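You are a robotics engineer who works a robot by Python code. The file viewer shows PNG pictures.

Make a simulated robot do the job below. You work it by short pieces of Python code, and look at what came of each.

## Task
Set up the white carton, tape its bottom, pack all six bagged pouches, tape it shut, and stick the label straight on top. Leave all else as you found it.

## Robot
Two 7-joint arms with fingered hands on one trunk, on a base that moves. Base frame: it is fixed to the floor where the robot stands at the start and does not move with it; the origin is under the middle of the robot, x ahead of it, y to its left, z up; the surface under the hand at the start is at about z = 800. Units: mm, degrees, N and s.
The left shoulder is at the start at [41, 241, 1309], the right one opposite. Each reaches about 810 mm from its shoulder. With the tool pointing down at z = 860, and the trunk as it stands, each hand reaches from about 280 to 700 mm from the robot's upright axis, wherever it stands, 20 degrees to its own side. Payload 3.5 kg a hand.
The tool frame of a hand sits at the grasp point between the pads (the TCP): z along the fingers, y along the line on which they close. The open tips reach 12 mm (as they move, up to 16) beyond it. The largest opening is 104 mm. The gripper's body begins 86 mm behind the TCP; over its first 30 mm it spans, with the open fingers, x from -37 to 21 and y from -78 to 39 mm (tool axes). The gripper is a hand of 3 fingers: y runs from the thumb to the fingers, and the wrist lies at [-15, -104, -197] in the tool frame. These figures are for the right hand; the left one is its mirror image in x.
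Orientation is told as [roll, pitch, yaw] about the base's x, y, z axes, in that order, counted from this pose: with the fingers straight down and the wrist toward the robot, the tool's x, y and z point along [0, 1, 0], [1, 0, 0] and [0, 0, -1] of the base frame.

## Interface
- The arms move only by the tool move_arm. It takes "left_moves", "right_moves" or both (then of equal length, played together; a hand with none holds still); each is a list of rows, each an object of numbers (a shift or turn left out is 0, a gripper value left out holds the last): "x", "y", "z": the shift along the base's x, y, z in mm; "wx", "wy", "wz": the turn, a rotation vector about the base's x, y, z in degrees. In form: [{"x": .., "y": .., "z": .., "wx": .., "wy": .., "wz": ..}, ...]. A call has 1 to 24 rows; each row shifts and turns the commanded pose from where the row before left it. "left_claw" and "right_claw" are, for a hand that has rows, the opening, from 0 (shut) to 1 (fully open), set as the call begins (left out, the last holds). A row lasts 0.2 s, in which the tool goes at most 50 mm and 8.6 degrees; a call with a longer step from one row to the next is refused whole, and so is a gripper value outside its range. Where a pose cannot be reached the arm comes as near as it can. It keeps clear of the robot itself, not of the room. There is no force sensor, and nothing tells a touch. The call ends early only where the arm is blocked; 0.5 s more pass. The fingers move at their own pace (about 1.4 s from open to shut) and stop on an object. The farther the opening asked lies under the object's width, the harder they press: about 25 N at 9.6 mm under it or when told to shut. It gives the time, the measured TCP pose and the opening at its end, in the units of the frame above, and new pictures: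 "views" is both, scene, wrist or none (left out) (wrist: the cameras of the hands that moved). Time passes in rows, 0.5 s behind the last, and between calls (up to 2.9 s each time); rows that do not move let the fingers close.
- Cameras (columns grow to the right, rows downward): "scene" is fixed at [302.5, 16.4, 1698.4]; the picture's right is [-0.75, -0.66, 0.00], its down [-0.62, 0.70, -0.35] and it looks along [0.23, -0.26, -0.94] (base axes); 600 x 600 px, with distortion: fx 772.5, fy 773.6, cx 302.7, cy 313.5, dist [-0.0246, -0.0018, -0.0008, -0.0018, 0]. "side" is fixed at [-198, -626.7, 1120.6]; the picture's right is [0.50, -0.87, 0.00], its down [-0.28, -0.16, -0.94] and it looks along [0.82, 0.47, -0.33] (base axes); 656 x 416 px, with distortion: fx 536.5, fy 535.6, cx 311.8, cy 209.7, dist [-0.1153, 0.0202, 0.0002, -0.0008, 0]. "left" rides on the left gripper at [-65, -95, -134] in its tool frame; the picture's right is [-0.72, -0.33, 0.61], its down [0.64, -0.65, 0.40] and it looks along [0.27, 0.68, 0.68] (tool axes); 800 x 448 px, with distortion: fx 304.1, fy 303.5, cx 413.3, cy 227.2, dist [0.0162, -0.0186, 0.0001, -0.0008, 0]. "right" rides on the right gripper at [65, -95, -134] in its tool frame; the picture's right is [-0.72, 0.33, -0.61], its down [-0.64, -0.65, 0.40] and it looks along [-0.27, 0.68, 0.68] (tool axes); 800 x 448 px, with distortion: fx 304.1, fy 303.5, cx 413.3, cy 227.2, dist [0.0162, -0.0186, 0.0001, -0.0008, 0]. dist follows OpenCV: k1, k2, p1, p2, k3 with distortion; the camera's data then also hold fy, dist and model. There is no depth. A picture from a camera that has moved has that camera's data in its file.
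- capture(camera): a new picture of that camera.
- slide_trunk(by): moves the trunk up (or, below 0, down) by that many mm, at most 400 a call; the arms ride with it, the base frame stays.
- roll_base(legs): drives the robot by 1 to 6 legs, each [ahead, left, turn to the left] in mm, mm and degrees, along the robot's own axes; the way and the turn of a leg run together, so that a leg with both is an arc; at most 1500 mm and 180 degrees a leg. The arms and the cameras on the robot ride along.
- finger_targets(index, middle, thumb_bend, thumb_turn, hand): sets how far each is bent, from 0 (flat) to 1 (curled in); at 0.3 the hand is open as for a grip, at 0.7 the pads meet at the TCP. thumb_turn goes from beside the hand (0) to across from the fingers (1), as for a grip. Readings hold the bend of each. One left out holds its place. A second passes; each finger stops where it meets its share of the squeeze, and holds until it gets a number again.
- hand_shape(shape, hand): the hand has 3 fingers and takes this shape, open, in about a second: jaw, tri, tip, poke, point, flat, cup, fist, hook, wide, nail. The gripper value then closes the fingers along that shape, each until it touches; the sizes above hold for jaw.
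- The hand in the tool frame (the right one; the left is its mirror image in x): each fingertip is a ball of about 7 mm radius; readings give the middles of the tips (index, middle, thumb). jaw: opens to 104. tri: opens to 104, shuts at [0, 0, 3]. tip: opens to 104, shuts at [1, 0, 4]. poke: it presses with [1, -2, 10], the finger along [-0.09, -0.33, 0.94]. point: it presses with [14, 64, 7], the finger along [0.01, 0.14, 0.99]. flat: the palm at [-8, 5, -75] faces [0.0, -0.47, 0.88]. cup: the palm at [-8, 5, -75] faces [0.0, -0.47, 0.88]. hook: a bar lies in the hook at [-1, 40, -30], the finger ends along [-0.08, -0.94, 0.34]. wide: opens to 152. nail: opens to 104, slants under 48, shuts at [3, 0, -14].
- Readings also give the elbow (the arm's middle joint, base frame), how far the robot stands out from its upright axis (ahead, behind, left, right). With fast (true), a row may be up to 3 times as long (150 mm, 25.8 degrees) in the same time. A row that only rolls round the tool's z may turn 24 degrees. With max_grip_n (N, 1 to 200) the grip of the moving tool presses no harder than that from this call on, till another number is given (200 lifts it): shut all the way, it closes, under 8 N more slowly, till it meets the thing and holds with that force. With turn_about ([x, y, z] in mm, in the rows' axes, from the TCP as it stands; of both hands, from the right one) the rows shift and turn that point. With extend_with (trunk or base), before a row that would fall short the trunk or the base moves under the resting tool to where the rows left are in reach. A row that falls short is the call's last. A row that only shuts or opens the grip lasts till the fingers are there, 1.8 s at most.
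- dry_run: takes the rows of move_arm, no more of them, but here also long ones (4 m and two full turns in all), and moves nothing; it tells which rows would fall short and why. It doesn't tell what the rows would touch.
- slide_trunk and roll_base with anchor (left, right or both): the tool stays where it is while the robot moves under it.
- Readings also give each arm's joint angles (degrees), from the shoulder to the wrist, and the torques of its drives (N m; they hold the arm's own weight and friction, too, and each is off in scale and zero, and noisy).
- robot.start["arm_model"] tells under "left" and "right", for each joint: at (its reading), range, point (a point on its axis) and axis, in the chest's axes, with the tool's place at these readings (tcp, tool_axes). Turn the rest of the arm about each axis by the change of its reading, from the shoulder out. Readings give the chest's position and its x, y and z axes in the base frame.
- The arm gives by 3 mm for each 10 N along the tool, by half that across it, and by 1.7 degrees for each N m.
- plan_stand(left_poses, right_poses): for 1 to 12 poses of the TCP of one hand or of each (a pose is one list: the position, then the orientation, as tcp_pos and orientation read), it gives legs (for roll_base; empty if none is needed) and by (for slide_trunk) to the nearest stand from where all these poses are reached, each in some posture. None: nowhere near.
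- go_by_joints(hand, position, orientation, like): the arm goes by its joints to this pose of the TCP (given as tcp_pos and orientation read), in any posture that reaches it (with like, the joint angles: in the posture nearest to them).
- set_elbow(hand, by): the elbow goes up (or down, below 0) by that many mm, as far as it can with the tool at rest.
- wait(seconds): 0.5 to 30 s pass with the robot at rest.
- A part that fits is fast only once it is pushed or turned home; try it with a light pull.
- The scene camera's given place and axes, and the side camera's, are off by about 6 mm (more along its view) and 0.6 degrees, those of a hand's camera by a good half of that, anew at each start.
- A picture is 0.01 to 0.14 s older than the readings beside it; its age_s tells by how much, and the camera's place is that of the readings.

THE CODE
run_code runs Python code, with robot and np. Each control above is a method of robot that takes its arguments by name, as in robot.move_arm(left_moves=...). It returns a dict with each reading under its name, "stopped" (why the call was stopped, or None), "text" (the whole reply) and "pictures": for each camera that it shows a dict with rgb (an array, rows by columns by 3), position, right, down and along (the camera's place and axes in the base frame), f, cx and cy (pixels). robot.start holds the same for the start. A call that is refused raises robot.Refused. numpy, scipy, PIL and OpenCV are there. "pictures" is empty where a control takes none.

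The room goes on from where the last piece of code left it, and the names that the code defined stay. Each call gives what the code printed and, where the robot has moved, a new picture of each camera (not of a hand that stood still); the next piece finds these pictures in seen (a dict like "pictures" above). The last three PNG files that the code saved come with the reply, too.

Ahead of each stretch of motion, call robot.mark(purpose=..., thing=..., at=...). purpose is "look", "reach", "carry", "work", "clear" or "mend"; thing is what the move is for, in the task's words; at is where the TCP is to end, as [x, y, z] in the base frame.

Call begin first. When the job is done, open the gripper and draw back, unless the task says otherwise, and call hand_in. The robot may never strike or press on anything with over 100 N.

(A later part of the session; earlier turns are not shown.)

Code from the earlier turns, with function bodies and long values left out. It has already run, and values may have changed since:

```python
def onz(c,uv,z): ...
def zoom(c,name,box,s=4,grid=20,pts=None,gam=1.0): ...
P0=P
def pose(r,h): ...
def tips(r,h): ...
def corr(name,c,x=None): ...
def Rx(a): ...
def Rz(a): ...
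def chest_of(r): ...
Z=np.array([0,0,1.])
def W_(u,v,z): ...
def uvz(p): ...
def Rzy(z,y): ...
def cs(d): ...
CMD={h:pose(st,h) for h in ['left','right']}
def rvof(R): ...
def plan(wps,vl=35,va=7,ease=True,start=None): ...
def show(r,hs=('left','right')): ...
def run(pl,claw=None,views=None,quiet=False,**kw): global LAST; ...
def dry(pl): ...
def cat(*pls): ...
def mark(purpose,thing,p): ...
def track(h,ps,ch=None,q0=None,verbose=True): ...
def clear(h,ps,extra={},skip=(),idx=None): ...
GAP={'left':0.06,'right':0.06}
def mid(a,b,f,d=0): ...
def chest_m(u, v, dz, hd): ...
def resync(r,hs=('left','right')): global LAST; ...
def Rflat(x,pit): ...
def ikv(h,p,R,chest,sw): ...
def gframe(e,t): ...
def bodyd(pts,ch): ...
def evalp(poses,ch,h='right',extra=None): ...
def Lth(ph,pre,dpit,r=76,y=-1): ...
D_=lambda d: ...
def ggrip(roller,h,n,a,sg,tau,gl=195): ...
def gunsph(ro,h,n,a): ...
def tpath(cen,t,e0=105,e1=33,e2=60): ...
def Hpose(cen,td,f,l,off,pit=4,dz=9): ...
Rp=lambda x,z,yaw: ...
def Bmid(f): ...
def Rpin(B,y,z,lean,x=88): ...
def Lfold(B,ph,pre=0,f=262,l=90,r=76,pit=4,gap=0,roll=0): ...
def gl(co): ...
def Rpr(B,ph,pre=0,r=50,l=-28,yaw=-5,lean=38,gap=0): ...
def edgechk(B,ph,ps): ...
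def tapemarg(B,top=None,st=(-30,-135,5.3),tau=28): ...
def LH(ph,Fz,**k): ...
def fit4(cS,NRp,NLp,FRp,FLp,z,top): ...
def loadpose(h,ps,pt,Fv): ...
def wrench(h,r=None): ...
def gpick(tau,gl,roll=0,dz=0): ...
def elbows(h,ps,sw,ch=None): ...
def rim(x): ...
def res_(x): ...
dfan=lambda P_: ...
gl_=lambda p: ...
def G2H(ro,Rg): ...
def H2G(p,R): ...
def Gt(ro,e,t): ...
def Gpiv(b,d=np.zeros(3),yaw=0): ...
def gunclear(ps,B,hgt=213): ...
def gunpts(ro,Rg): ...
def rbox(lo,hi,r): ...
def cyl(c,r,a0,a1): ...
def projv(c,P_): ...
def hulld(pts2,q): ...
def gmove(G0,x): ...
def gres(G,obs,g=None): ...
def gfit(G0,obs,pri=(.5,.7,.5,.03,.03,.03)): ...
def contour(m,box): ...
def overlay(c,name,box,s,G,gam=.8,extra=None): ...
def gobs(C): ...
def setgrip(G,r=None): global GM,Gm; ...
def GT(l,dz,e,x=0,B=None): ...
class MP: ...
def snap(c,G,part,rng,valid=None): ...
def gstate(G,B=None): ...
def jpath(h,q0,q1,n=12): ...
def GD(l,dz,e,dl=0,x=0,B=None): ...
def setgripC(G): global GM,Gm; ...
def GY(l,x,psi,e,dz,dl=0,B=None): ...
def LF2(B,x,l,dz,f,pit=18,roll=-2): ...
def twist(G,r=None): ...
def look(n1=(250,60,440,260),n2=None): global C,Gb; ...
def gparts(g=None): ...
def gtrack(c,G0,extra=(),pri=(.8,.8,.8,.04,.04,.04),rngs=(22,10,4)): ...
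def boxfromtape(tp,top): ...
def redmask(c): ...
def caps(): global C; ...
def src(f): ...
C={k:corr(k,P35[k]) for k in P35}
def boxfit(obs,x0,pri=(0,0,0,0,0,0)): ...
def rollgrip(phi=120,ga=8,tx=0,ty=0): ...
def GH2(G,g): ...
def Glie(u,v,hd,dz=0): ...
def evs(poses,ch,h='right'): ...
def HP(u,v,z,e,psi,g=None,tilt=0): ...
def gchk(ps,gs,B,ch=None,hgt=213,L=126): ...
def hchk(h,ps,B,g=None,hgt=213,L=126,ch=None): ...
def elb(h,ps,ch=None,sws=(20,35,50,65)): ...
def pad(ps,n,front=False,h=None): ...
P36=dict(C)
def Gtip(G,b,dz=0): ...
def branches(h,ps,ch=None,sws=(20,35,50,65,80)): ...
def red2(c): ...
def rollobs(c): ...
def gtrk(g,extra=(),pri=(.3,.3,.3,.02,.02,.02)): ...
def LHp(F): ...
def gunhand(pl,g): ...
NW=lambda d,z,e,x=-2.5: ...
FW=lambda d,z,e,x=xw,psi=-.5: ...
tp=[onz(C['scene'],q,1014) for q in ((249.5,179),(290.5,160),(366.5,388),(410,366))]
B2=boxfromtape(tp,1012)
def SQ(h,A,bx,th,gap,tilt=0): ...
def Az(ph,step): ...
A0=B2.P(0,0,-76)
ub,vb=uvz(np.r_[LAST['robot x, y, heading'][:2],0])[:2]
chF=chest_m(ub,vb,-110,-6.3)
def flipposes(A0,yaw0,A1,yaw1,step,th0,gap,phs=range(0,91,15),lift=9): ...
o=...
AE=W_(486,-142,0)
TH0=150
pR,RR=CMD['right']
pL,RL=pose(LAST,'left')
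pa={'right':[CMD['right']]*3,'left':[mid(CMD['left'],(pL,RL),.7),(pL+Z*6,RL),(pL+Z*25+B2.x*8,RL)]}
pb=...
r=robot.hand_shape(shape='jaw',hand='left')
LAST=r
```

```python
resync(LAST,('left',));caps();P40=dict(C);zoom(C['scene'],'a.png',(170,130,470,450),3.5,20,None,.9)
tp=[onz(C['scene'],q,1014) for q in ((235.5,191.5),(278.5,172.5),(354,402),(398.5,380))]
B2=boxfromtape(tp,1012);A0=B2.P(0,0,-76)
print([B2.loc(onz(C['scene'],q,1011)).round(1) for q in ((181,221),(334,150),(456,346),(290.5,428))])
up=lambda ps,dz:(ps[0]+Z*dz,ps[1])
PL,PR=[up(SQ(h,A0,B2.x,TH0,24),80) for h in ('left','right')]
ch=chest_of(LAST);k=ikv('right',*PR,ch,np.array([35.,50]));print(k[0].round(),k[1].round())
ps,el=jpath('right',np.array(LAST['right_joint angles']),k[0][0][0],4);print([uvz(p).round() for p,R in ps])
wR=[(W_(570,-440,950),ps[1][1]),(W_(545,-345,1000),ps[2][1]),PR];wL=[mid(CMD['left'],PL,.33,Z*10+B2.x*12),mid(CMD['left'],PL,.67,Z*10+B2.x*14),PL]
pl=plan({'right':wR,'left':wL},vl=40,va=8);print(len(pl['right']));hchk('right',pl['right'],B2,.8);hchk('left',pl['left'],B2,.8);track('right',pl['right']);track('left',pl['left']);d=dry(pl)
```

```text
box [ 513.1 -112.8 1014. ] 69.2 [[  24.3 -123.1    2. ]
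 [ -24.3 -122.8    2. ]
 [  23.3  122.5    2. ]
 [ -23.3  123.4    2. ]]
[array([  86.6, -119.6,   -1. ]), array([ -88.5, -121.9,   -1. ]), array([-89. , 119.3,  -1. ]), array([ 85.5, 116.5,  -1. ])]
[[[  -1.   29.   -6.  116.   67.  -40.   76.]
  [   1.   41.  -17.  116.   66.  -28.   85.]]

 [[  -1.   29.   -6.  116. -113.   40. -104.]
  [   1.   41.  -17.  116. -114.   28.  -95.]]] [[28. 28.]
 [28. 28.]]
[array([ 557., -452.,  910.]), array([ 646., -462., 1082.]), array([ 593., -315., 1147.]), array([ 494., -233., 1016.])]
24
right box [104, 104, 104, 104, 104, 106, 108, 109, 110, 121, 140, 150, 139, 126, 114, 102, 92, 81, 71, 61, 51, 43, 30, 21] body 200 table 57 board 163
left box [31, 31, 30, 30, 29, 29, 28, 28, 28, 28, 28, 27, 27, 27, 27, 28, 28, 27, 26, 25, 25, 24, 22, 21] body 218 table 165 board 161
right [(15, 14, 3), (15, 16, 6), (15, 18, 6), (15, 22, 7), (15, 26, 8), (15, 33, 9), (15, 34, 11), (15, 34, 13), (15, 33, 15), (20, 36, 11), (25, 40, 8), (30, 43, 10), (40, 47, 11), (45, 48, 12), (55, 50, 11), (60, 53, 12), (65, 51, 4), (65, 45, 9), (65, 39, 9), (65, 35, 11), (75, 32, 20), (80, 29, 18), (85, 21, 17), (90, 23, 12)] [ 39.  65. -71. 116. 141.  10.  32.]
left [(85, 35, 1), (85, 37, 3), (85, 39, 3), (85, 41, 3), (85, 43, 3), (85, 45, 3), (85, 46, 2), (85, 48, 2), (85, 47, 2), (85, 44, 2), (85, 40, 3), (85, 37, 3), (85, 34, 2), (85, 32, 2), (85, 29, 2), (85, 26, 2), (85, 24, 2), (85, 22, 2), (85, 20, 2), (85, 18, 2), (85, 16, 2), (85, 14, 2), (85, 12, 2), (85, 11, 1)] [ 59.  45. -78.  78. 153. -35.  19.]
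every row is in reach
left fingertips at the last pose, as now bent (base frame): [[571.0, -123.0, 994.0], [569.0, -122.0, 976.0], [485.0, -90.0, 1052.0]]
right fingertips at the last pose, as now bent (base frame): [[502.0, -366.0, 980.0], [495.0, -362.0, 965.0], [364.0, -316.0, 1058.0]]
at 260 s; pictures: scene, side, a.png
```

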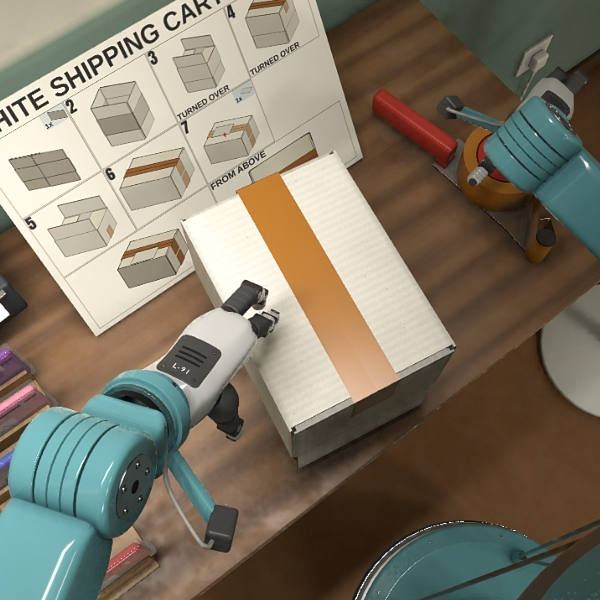

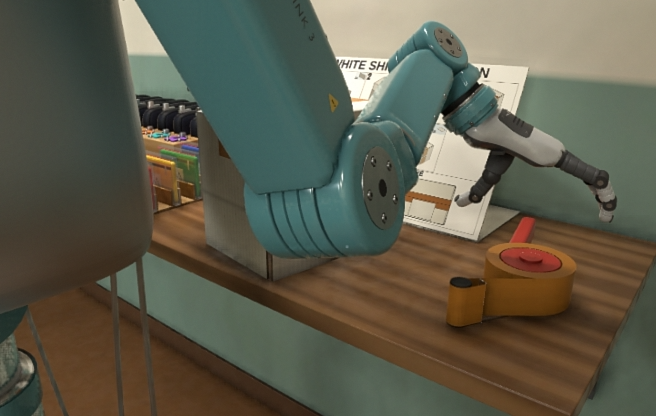

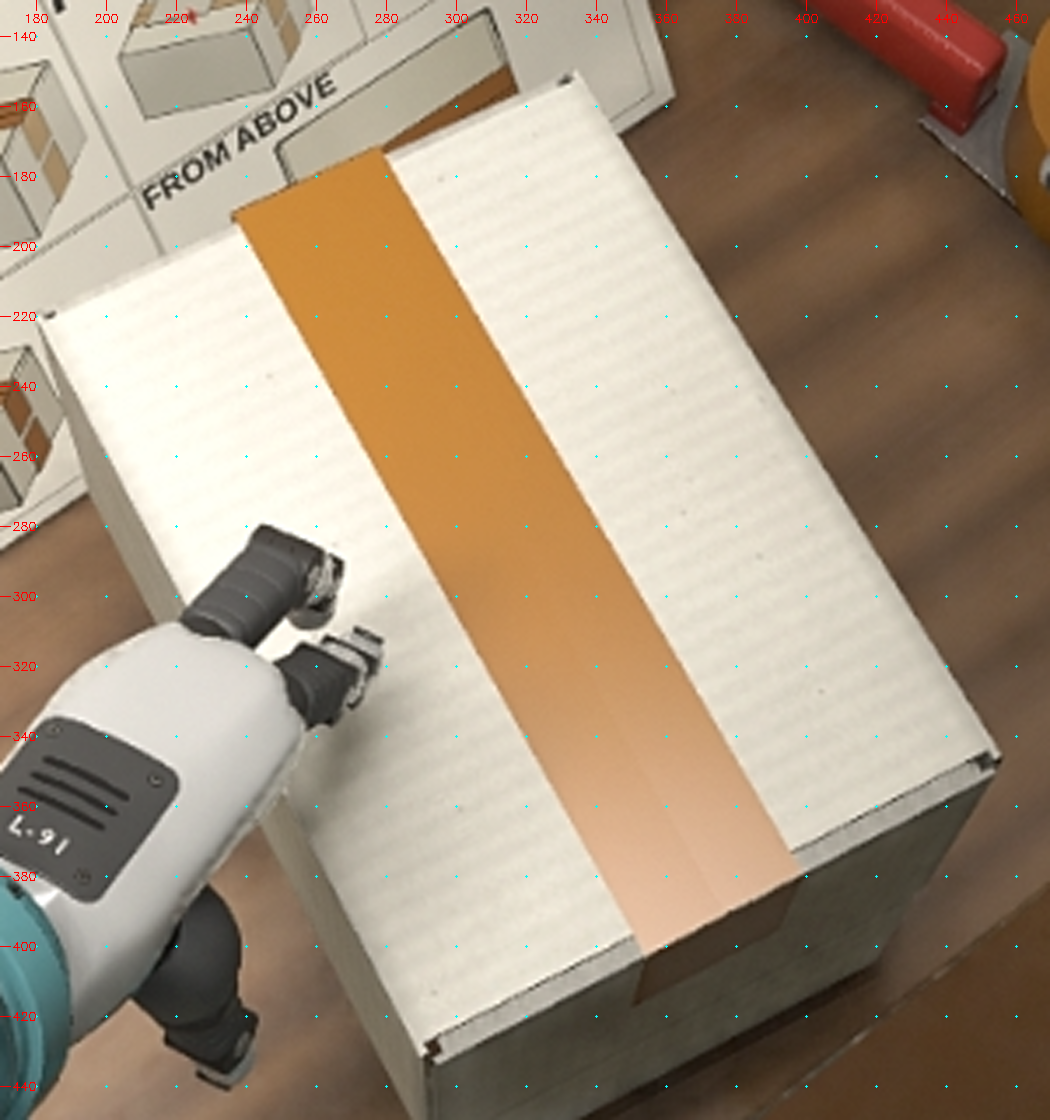

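```python
elb('right',pl['right'][8::3],sws=(35,50,65,80,95));branches('right',pl['right'][8::3],sws=(20,35,50,65,80))
elb('right',[up(PR,-80)],chF,sws=(35,50,65,80,95))
```

```text
[([123, -477, 999], 234, 47), ([152, -513, 1021], 197, 40), ([187, -538, 1048], 158, 30), ([225, -551, 1080], 130, 21), ([265, -550, 1112], 122, 14)]
   [([90, -482, 999], 222, 47), ([114, -522, 1020], 199, 47), ([147, -552, 1046], 175, 47), ([185, -570, 1075], 139, 40), ([226, -575, 1106], 117, 30)]
   [([83, -481, 999], 214, 46), ([104, -522, 1019], 191, 50), ([133, -553, 1044], 170, 50), ([169, -574, 1072], 148, 50), ([208, -582, 1101], 121, 43)]
   [([79, -487, 1001], 207, 45), ([99, -530, 1024], 184, 45), ([127, -564, 1052], 162, 45), ([163, -586, 1083], 145, 45), ([203, -596, 1116], 118, 45)]
   [([79, -500, 1007], 203, 32), ([98, -547, 1036], 179, 32), ([126, -584, 1071], 158, 32), ([162, -608, 1111], 137, 32), ([202, -618, 1152], 115, 32)]
   [([105, -507, 1011], 197, 27), ([124, -554, 1043], 174, 27), ([151, -590, 1083], 151, 27), ([183, -612, 1128], 123, 18), ([220, -620, 1175], 113, 27)]
   [[7, 3, -2, -8, 0], [37, 47, 40, 30, 22]] [[10, 34, -38, 96, -62, -75, 174], [10, 34, -38, 96, 118, 75, -6]] 431
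   [[7, 6, 7, 10, 15], [36, 47, 48, 48, 40]] [[1, 34, -28, 96, -81, -53, -165], [1, 34, -28, 96, 99, 53, 15]] 430
   [[2, 32, 43, 38, 37], [36, 46, 51, 51, 51]] [[-2, 33, -23, 93, -112, -38, -129], [-2, 33, -23, 93, 68, 38, 51]] 440
   [[22, -9, 31, 45, 45], [25, 45, 45, 45, 45]] [[-3, 35, -19, 99, -133, -22, -102], [-3, 35, -19, 99, 47, 22, 78]] 422
   [[32, 32, 32, 18, 32], [32, 32, 32, 32, 32]] [[-5, 38, -15, 112, 63, -7, 74], [-5, 38, -15, 112, -117, 7, -106]] 373
   [[28, 28, 28, 28, 18], [28, 28, 28, 28, -2]] [[1, 41, -17, 116, 66, -28, 85], [1, 41, -17, 116, -114, 28, -95]] 356
   [([108, -513, 931], 192, 24), ([128, -560, 964], 165, 24), ([156, -597, 1005], 135, 24), ([192, -619, 1050], 97, 6), ([231, -626, 1096], 74, 24)]
at 260 s; pictures: none, as the robot has not moved
```

```python
A0=B2.P(-1,0,-76);PL,PR=[up(SQ(h,A0,B2.x,TH0,24),80) for h in ('left','right')]
wR[-1]=PR;wL[-1]=PL;pl=plan({'right':wR,'left':wL},vl=40,va=8.2)
mark('reach','white carton: its long walls, to turn it over',SQ('right',A0,B2.x,TH0,0)[0])
r=run(pl,claw={'left':.6,'right':.42});e=np.array(r['right_elbow']);print(uvz(e),dfan(e),dfan(e-Z*80),uvz(np.array(r['left_elbow'])))
if dfan(e-Z*80)>115:
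    r=robot.slide_trunk(by=-80);resync(r);show(r);print(dfan(np.array(r['right_elbow'])),r['chest position'])
for h in ('left','right'): print(r[h+'_fingertips'],B2.loc(tips(r,h)).round(1))
```

```text
right uvz [ 493.22 -232.84 1016.8 ] xyz [ 436.9 -326.5 1016.8] err [0.15 1.4  0.8 ] [-0.08  0.03 -0.2 ] gap 65.8 q [37, 65, -69, 116, 146, 10, 27]
left uvz [ 534.07    4.77 1017.9 ] xyz [ 524.3 -101.8 1017.9] err [ 1.09 -2.07  1.9 ] [0.15 0.16 0.1 ] gap 63.1 q [54, 43, -69, 78, 141, -37, 26]
[ 202.06 -619.96 1156.2 ] 115.78770964089838 93.86624257303026 [ 222.71  314.82 1132.9 ]
[[-5.8, 37.3, 4.4], [10.6, 38.3, 4.4], [0.1, -38.8, 3.2]] [[115.1 -36.9  -7.9]
 [115.1 -29.5 -22.5]
 [116.2  31.8  25.3]]
[[6.3, 39.1, 4.0], [-10.3, 38.5, 4.3], [-0.3, -39.7, 3.6]] [[-117.8  -36.7   -9.3]
 [-117.5  -27.9  -23.4]
 [-117.9   34.9   24.4]]
at 265 s; pictures: scene, right, left, side
```

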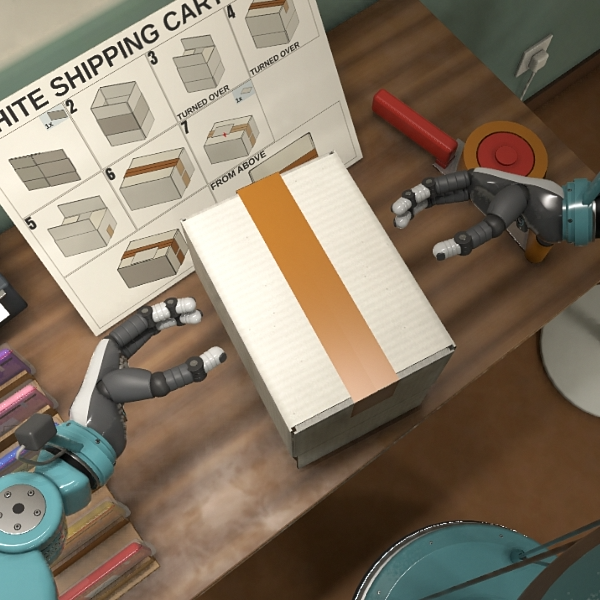

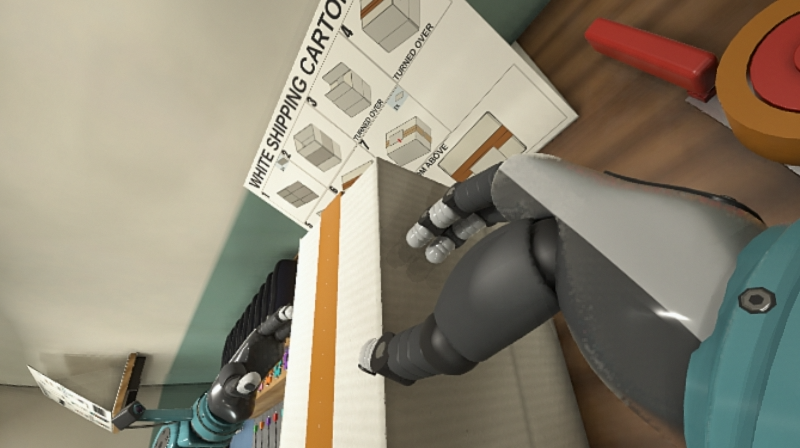

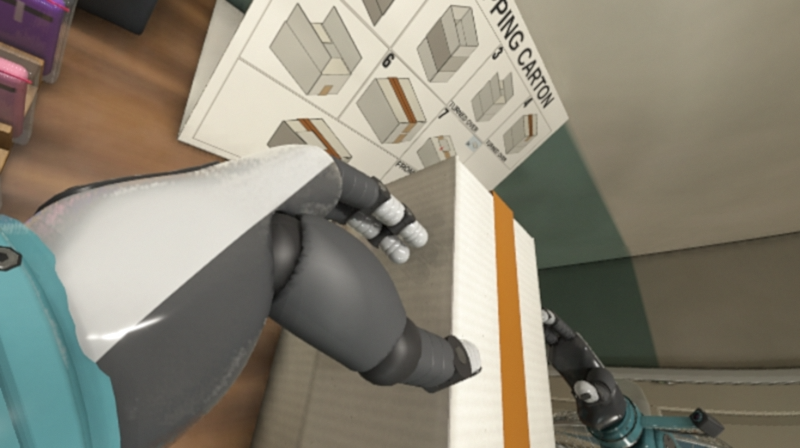

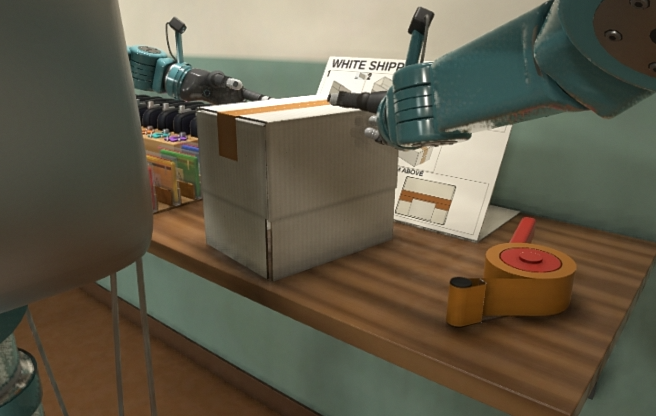

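```python
r=robot.set_elbow(hand='right',by=-140);LAST=r;show(r,('right',));e=np.array(r['right_elbow']);print(uvz(e),dfan(e),dfan(e-Z*80))
if dfan(e-Z*80)>125:
    r=robot.slide_trunk(by=-80);resync(r);show(r);print(dfan(np.array(r['right_elbow'])),r['chest position'])
for h in ('left','right'): print(B2.loc(tips(r,h)).round(1))
```

```text
right uvz [ 493.61 -232.76 1016.8 ] xyz [ 437.3 -326.5 1016.8] err [0.55 1.4  0.8 ] [-0.16  0.06 -0.15] gap 65.8 q [35, 65, -66, 116, 153, 9, 19]
[ 202.27 -619.51 1151.3 ] 114.04351279975153 93.07572482723542
[[115.1 -36.8  -7.7]
 [115.1 -29.4 -22.3]
 [116.1  31.9  25.5]]
[[-117.6  -37.    -9.3]
 [-117.4  -28.2  -23.4]
 [-117.7   34.5   24.4]]
at 266 s; pictures: scene, side
```

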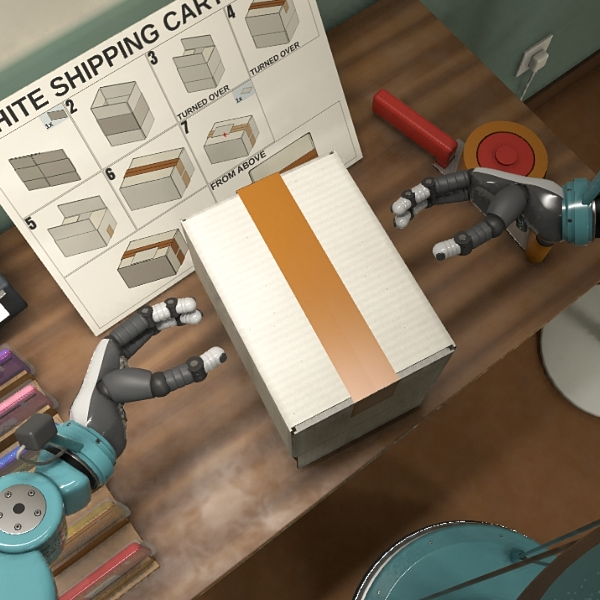

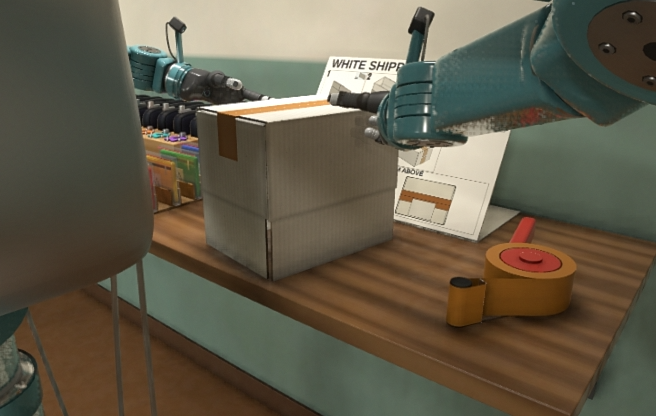

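```python
ch=chest_of(LAST);q0=np.array(LAST['right_joint angles'])
for gap in (24,):
    tgR=up(SQ('right',A0,B2.x,TH0,gap),80);k=ikv('right',*tgR,ch,np.array([42.]));q1=k[0][0][0];print(q1.round())
    ps,el=jpath('right',q0,q1,9);hchk('right',ps,B2,.6);print([B2.loc(p).round().tolist() for p,R in ps],dfan(el).round())
```

```text
[ -1.  34. -11. 116.  67. -35.  80.]
right box [22, -4, 10, 15, 19, 15, 9, -4, 22] body 216 table 168 board 211
[[-122.0, -1.0, 4.0], [-97.0, 14.0, 30.0], [-80.0, 27.0, 50.0], [-71.0, 37.0, 62.0], [-67.0, 42.0, 66.0], [-70.0, 40.0, 62.0], [-79.0, 31.0, 50.0], [-96.0, 17.0, 30.0], [-123.0, 0.0, 4.0]] [114. 115. 120. 128. 139. 154. 171. 191. 213.]
at 266 s; pictures: none, as the robot has not moved
```

```python
for d6 in (-16,-24):
    q1=q0.copy();q1[5]+=d6;ps,el=jpath('right',q0,q1,4);hchk('right',ps,B2,.6);print([B2.loc(p).round().tolist() for p,R in ps],(B2.R.T@rvof(ps[-1][1]@ps[0][1].T)).round())
    branches('right',ps[-1:],sws=(35,50,65,80,90))
for th in (150,135,120):
  for dz in (80,0):
    ps=[up(SQ('right',A0,B2.x,th,24),dz)];k=ikv('right',*ps[0],ch,np.array([40.,60,75,90]));print(th,dz,k[0][0][:,4:].round().tolist())
```

```text
right box [22, 10, -1, -8] body 225 table 168 board 211
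[[-122.0, -1.0, 4.0], [-114.0, 18.0, 7.0], [-107.0, 37.0, 11.0], [-101.0, 56.0, 15.0]] [ 3. -4. 15.]
   [[27, 27, 27, 27, -9], [27, 27, 27, 27, -8]] [[9, 52, -30, 117, 99, -24, 63], [9, 52, -30, 117, -81, 24, -117]] 355
right box [22, 4, -8, -16] body 206 table 168 board 211
[[-122.0, -1.0, 4.0], [-110.0, 27.0, 9.0], [-101.0, 56.0, 15.0], [-97.0, 86.0, 22.0]] [ 5. -6. 23.]
   [[27, 27, 27, 27, 2], [27, 27, 27, 27, 3]] [[9, 52, -30, 117, 110, -30, 53], [9, 52, -30, 117, -70, 30, -127]] 355
150 80 [[67.0, -36.0, 79.0], [62.0, -20.0, 95.0], [38.0, -10.0, 127.0], [-38.0, -10.0, -149.0]]
150 0 [[82.0, -29.0, 55.0], [92.0, -13.0, 57.0], [151.0, -2.0, 7.0], [-94.0, -11.0, -99.0]]
135 80 [[66.0, -48.0, 96.0], [66.0, -32.0, 107.0], [62.0, -20.0, 120.0], [35.0, -10.0, 154.0]]
135 0 [[73.0, -40.0, 78.0], [78.0, -24.0, 86.0], [79.0, -12.0, 94.0], [-5.0, -1.0, -173.0]]
120 80 [[69.0, -59.0, 108.0], [74.0, -43.0, 115.0], [77.0, -30.0, 121.0], [78.0, -17.0, 128.0]]
120 0 [[72.0, -51.0, 94.0], [79.0, -35.0, 100.0], [85.0, -23.0, 103.0], [93.0, -11.0, 104.0]]
at 266 s; pictures: none, as the robot has not moved
```

```python
q1=q0.copy();q1[5]-=21;ps,el=jpath('right',q0,q1,4);off=CMD['right'][0]-ps[0][0]
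pl={'right':[(p+off-B2.x*9*i,R) for i,(p,R) in enumerate(ps)][1:]};hchk('right',pl['right'],B2,.6)
mark('mend','right elbow away from the fan',pl['right'][-1][0])
r=run(pl)
if r['right_joint angles'][5]<-3:
    r=robot.set_elbow(hand='right',by=-135);LAST=r;show(r,('right',));e=np.array(r['right_elbow']);print(uvz(e),dfan(e),dfan(e-Z*80))
    if dfan(e-Z*80)>125:
        mark('reach','white carton: its long walls, to turn it over',SQ('right',A0,B2.x,TH0,0)[0])
        r=robot.slide_trunk(by=-80);resync(r);show(r);print(dfan(np.array(r['right_elbow'])),r['chest position'])
for h in ('left','right'): print(B2.loc(tips(r,h)).round(1))
```

```text
right box [16, 12, 12] body 217 table 170 board 230
right uvz [ 419.83 -224.2  1032.6 ] xyz [ 366.7 -303.4 1032.6] err [1.82 0.14 1.79] [ 0.2  -0.04 -0.13] gap 65.8 q [19, 65, -47, 116, 142, -19, 28]
right uvz [ 417.61 -223.84 1031.3 ] xyz [ 364.6 -302.6 1031.3] err [-0.28  0.94  0.49] [ 0.28  0.16 -0.19] gap 65.8 q [-4, 26, 1, 116, 90, -60, 58]
[  93.92 -497.77 1008.8 ] 248.82184190672993 251.00286989242704
left uvz [534.13   5.5  938.8 ] xyz [ 524.5 -101.1  938.8] err [0. 0. 0.] [0. 0. 0.] gap 63.1 q [37, 35, -35, 85, 108, -50, 44]
right uvz [ 417.51 -223.86  951.  ] xyz [ 364.5 -302.6  951. ] err [0. 0. 0.] [0. 0. 0.] gap 65.8 q [-5, 35, -3, 120, 95, -51, 58]
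216.7235372402043 [42.5, -138.2, 1200.0]
[[ 115.9  -36.8  -87. ]
 [ 116.   -29.5 -101.7]
 [ 116.8   31.9  -53.8]]
[[-107.6   44.3  -76.7]
 [-109.3   53.9  -90.1]
 [-134.7  108.5  -39.3]]
at 270 s; pictures: scene, right, left, side
```

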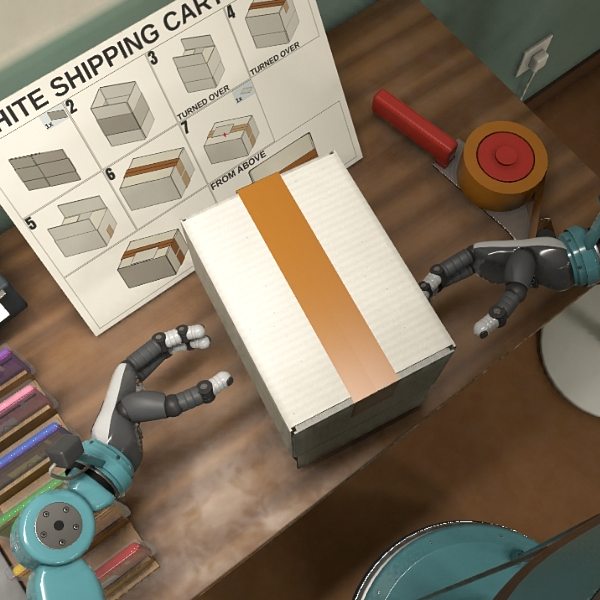

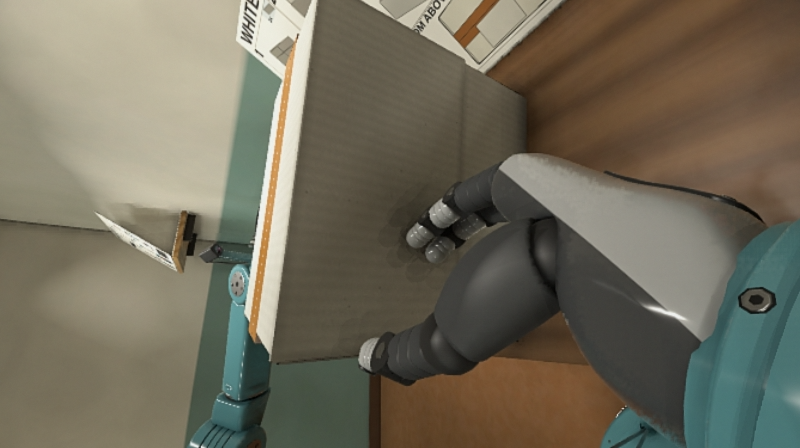

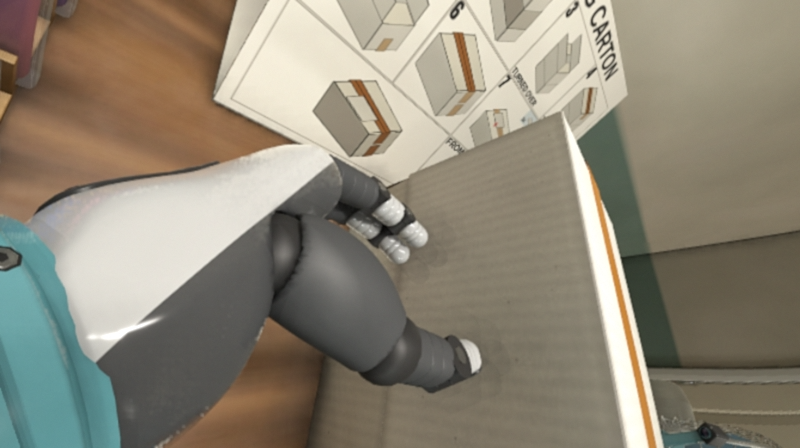

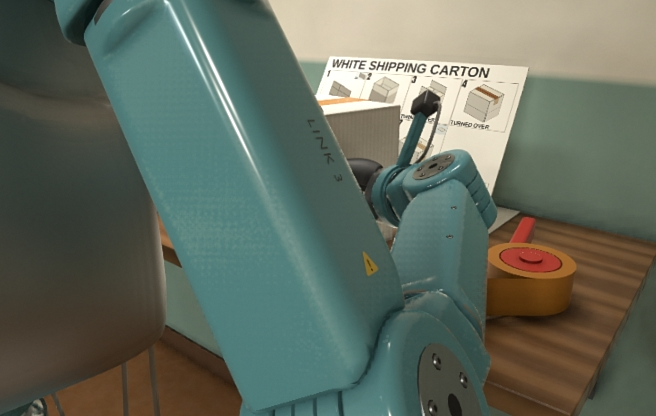

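```python
S={h:SQ(h,A0,B2.x,TH0,-5) for h in ('left','right')}
pa=plan({h:[SQ(h,A0,B2.x,TH0,9)] for h in S},vl=25,va=7,ease=False);pb=plan({h:[S[h]] for h in S},vl=7,ease=False,start={h:pa[h][-1] for h in S})
pl=cat(pa,pb);hchk('right',pl['right'],B2,.6)
r=run(pl)
for h in S: print(B2.loc(tips(r,h)).round(1),r[h+'_fingertips'],wrench(h))
```

```text
right box [10, 9, 8, 7, 0, -7] body 208 table 88 board 168
left uvz [530.62 -14.4  934.9 ] xyz [ 517.1 -119.9  934.9] err [ 4.17  6.95 -1.1 ] [-0.4  -0.06  0.35] gap 62.7 q [36, 34, -36, 86, 106, -48, 46]
right uvz [ 501.65 -212.55  935.6 ] xyz [ 449.2 -308.3  935.6] err [ 2.17 -7.52 -0.4 ] [-0.06 -0.4   0.  ] gap 65.3 q [0, 26, -7, 119, 61, -40, 78]
[[  95.7  -36.7  -90.6]
 [  96.9  -27.5 -105.1]
 [  97.4   33.4  -57.1]] [[-5.8, 37.3, 4.4], [11.4, 36.5, 3.1], [0.0, -40.2, 2.5]] (array([18.5, 21.4, -7.2]), array([-0.23, -0.04,  0.21]))
[[ -96.2  -41.8  -90.2]
 [ -97.1  -33.5 -105. ]
 [ -96.9   31.6  -56. ]] [[6.3, 39.1, 4.0], [-10.6, 39.2, 3.1], [-0.2, -41.6, 3.4]] (array([ 21.9, -30.6,  -2.6]), array([-0.04, -0.24,  0.  ]))
at 272 s; pictures: scene, right, left, side
```

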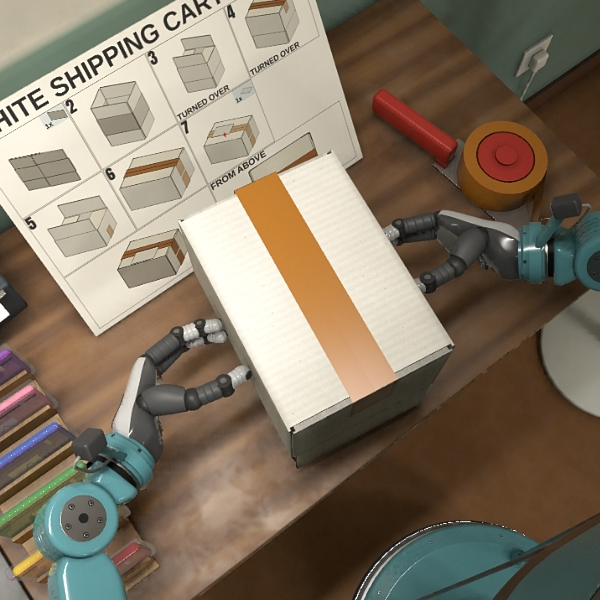

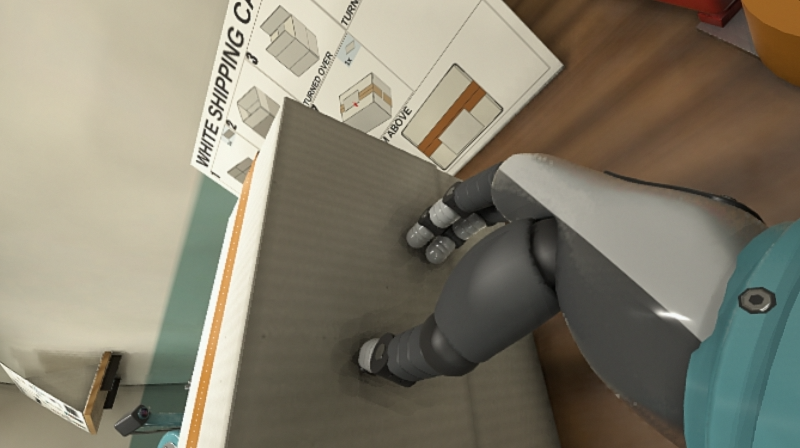

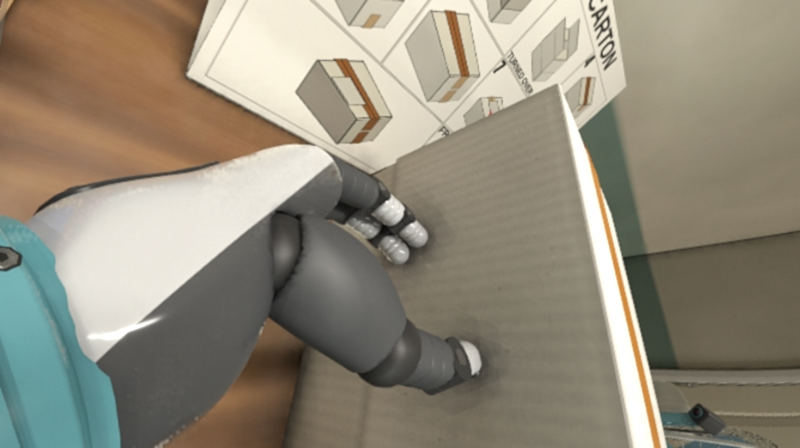

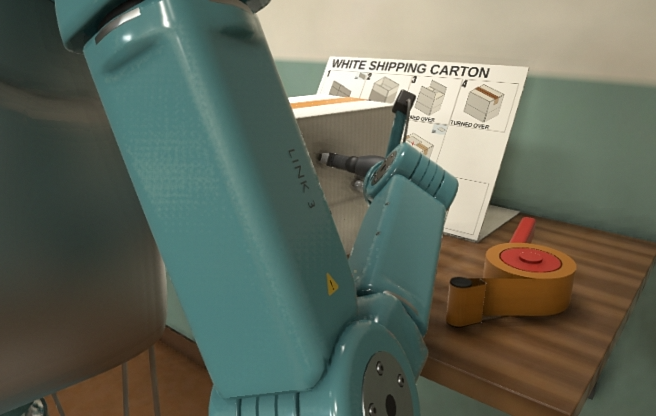

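```python
o=flipposes(A0,B2.yaw,AE,78.5,0,TH0,-1.5,phs=[7,15,30,45,60,75,83,90],lift=10)
for h in o: o[h][-1]=up(o[h][-1],1.5)
pl=plan(o,vl=30,va=7);print(len(pl['left']))
for h in o: clear(h,pl[h],skip=('gun',),extra={'gun':((420,-515,800),(615,-395,860))})
mark('carry','white carton: first quarter turn',o['right'][-1][0])
r=run(pl);print(wrench('left'),wrench('right'),dfan(np.array(r['right_elbow'])))
```

```text
14
left clear {'rack': (37, 0, 15)}
right clear {}
left uvz [483.98 -41.44 923.4 ] xyz [ 466.  -137.1  923.4] err [-1.17  4.38 -2.6 ] [ 0.2  -0.04  0.35] gap 62.5 q [57, 32, -55, 77, 113, -83, 132]
right uvz [ 487.86 -243.12  925.2 ] xyz [ 429.6 -335.5  925.2] err [ 0.91 -4.9  -0.8 ] [-0.72 -0.06 -0.21] gap 61.2 q [33, 33, -16, 89, 97, -100, 138]
(array([-10.4,  15.9, -17.4]), array([ 0.12, -0.02,  0.2 ])) (array([  9.2, -17.6,  -5.5]), array([-0.43, -0.04, -0.13])) 139.77247630184604
at 275 s; pictures: scene, right, left, side
```

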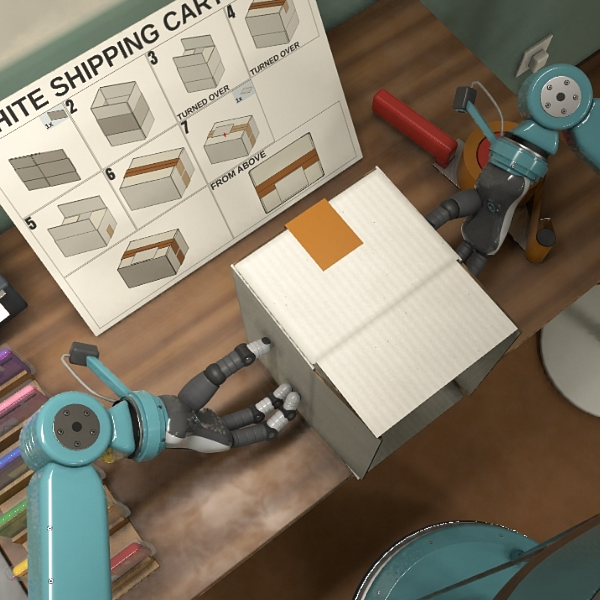

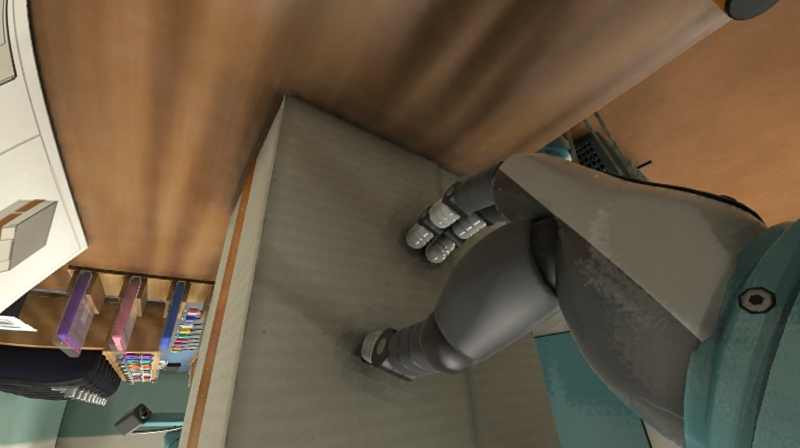

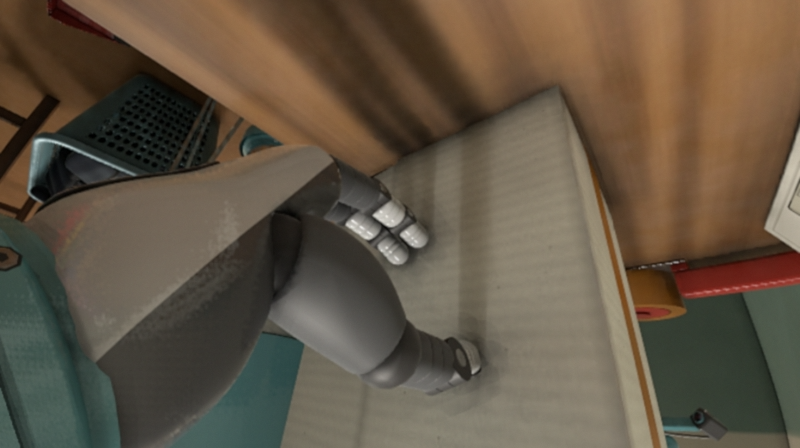

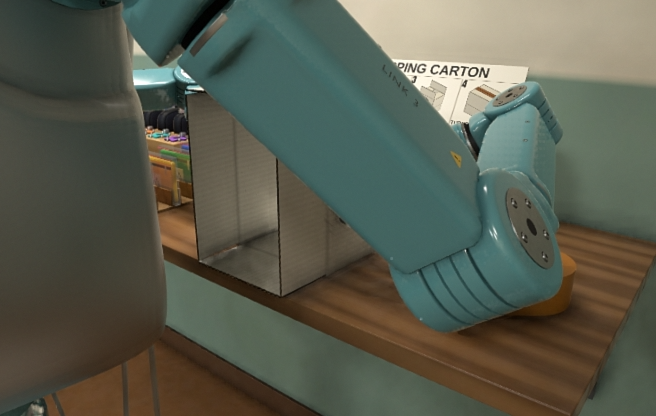

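```python
bxE=Rz(np.radians(78.5))[:,0];A1=np.r_[AE[:2],Az(0,1)]
hs=('left','right')
pa=plan({h:[SQ(h,A1,bxE,TH0-90,9)] for h in hs},vl=8,ease=False)
pb=plan({h:[SQ(h,A1,bxE,t,g) for t,g in ((TH0-60,13),(TH0-30,13),(TH0,10))] for h in hs},vl=30,va=8.3,ease=False,start={h:pa[h][-1] for h in hs})
pc=plan({h:[SQ(h,A1,bxE,TH0,-1.5)] for h in hs},vl=7,ease=False,start={h:pb[h][-1] for h in hs})
pl=cat(pa,pb,pc);print(len(pl['left']));clear('left',pl['left'],skip=('gun',))
mark('reach','white carton: grip for the second quarter turn',pl['right'][-1][0])
r=run(pl);print(wrench('left'),wrench('right'),dfan(np.array(r['right_elbow'])))
caps();print([uvz(onz(C['scene'],q,1048)).round() for q in ((231,266),(378,168),(460,260),(315,363))])
```

```text
15
left clear {'table': (59, 6, 6), 'rack': (15, 12, 16)}
left uvz [487.84 -41.37 922.2 ] xyz [ 469.8 -137.8  922.2] err [ 2.63  3.68 -2.3 ] [ 0.24 -0.15  0.45] gap 62.8 q [28, 41, -44, 105, 89, -26, 66]
right uvz [ 489.06 -241.96  925.4 ] xyz [ 431.  -334.6  925.4] err [ 2.31 -4.    0.9 ] [-0.06 -0.29 -0.3 ] gap 64.7 q [0, 27, 0, 112, 81, -51, 59]
(array([ 14.9,  11.1, -15.4]), array([ 0.14, -0.09,  0.26])) (array([ 17.7, -15.4,   6. ]), array([-0.04, -0.17, -0.18])) 230.91006771398204
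[array([ 560.,  -51., 1048.]), array([ 560., -226., 1048.]), array([ 438., -226., 1048.]), array([ 439.,  -57., 1048.])]
at 279 s; pictures: scene, right, left, side
```

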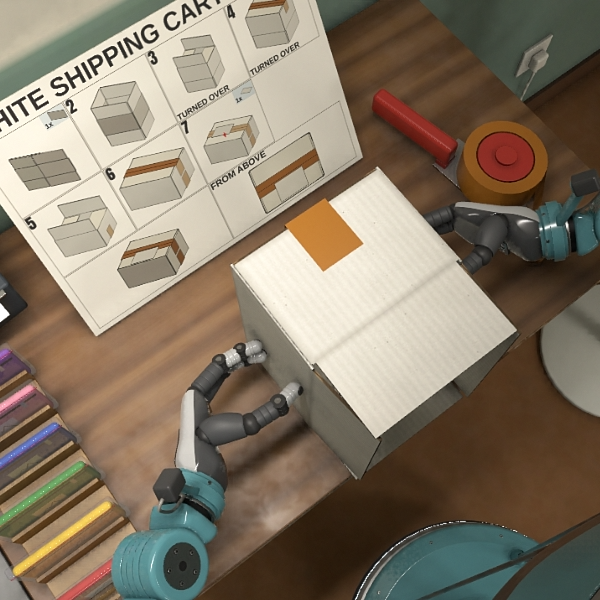

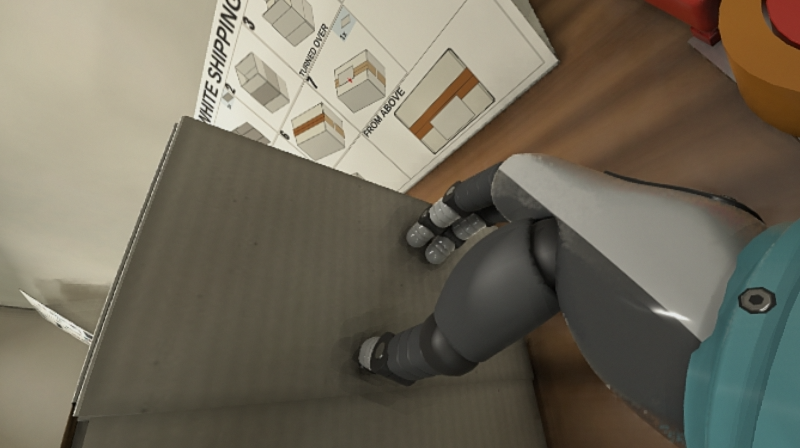

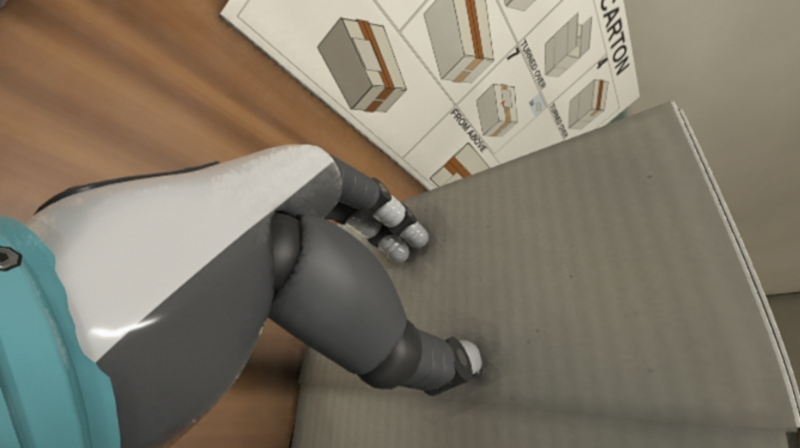

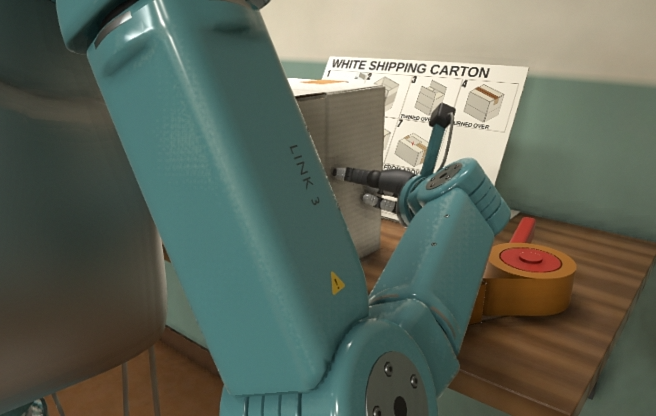

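```python
o=flipposes(A1,78.5,AE,78.5,1,TH0,-1.5,phs=[7,15,30,45,60,75,83,90],lift=10)
for h in o: o[h][-1]=up(o[h][-1],.5)
pl=plan(o,vl=30,va=7);print(len(pl['left']))
for h in o: clear(h,pl[h],skip=('gun',),extra={'gun':((420,-515,800),(615,-395,860))})
mark('carry','white carton: second quarter turn, upright',o['right'][-1][0])
r=run(pl);print(wrench('left'),wrench('right'),dfan(np.array(r['right_elbow'])))
```

```text
14
left clear {'table': (15, 13, 5), 'rack': (25, 13, 16)}
right clear {'table': (15, 13, 5)}
left uvz [485.88 -42.28 876.5 ] xyz [ 467.7 -138.3  876.5] err [ 0.53  3.18 -1.  ] [ 0.2  -0.25  0.43] gap 57.7 q [53, 29, -55, 70, 110, -82, 125]
right uvz [ 485.89 -243.93  877.9 ] xyz [ 427.5 -335.9  877.9] err [-1.19 -5.3   0.4 ] [-0.45 -0.22 -0.09] gap 66.1 q [31, 31, -17, 82, 94, -98, 130]
(array([ 1.5, 10.7, -6.7]), array([ 0.12, -0.14,  0.25])) (array([ -4.3, -17.6,   2.5]), array([-0.26, -0.13, -0.06])) 153.4695926071896
at 282 s; pictures: scene, right, left, side
```

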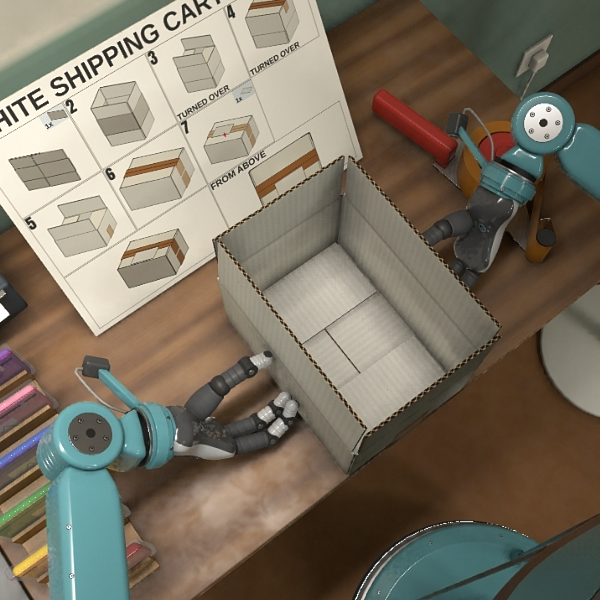

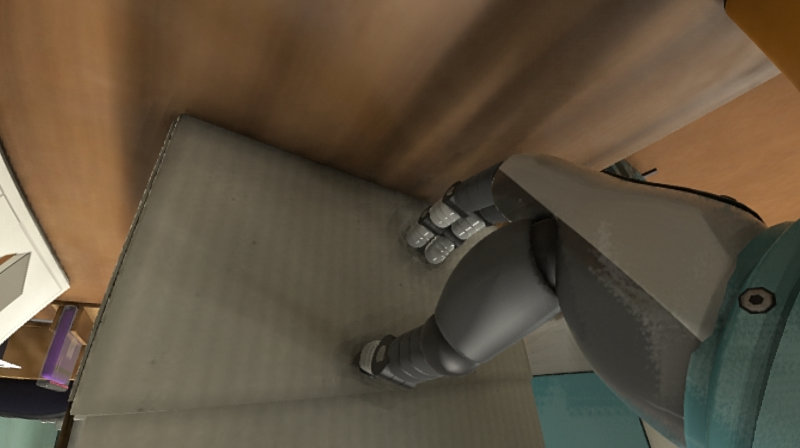

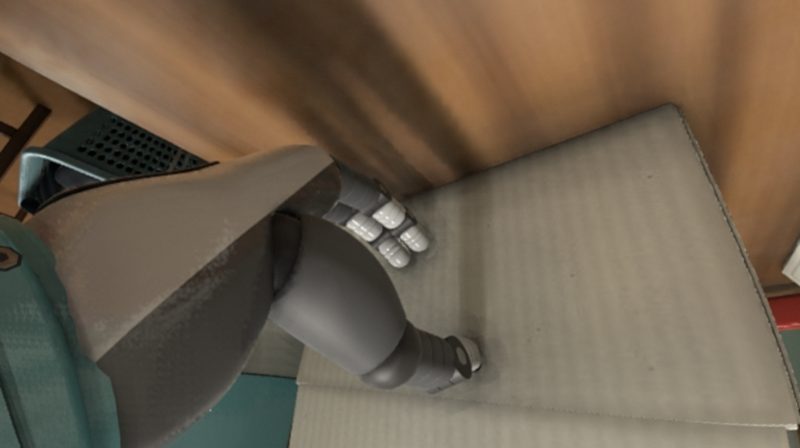

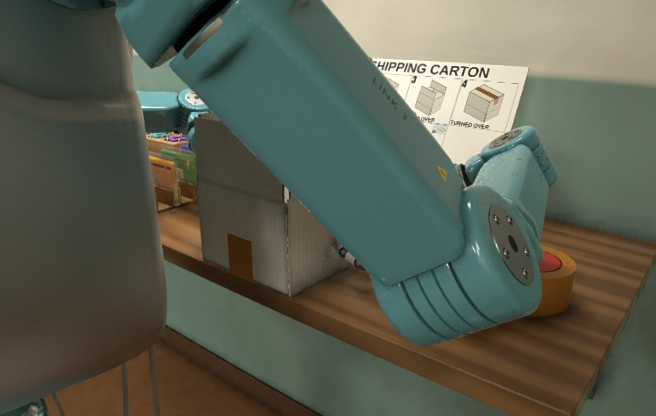

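```python
caps();P41=dict(C)
c0s=corr('scene',P0['scene']);c0d=corr('side',P0['side']);c0l=corr('left',P0['left'])
zoom(c0s,'a.png',(0,260,200,600),3.6,20,None,.8);zoom(P36['side'],'b.png',(90,110,230,230),8,10,None,.8);zoom(c0l,'c.png',(0,0,800,448),1.6,40,None,.8)
```

```text
at 282 s; pictures: a.png, b.png, c.png
```

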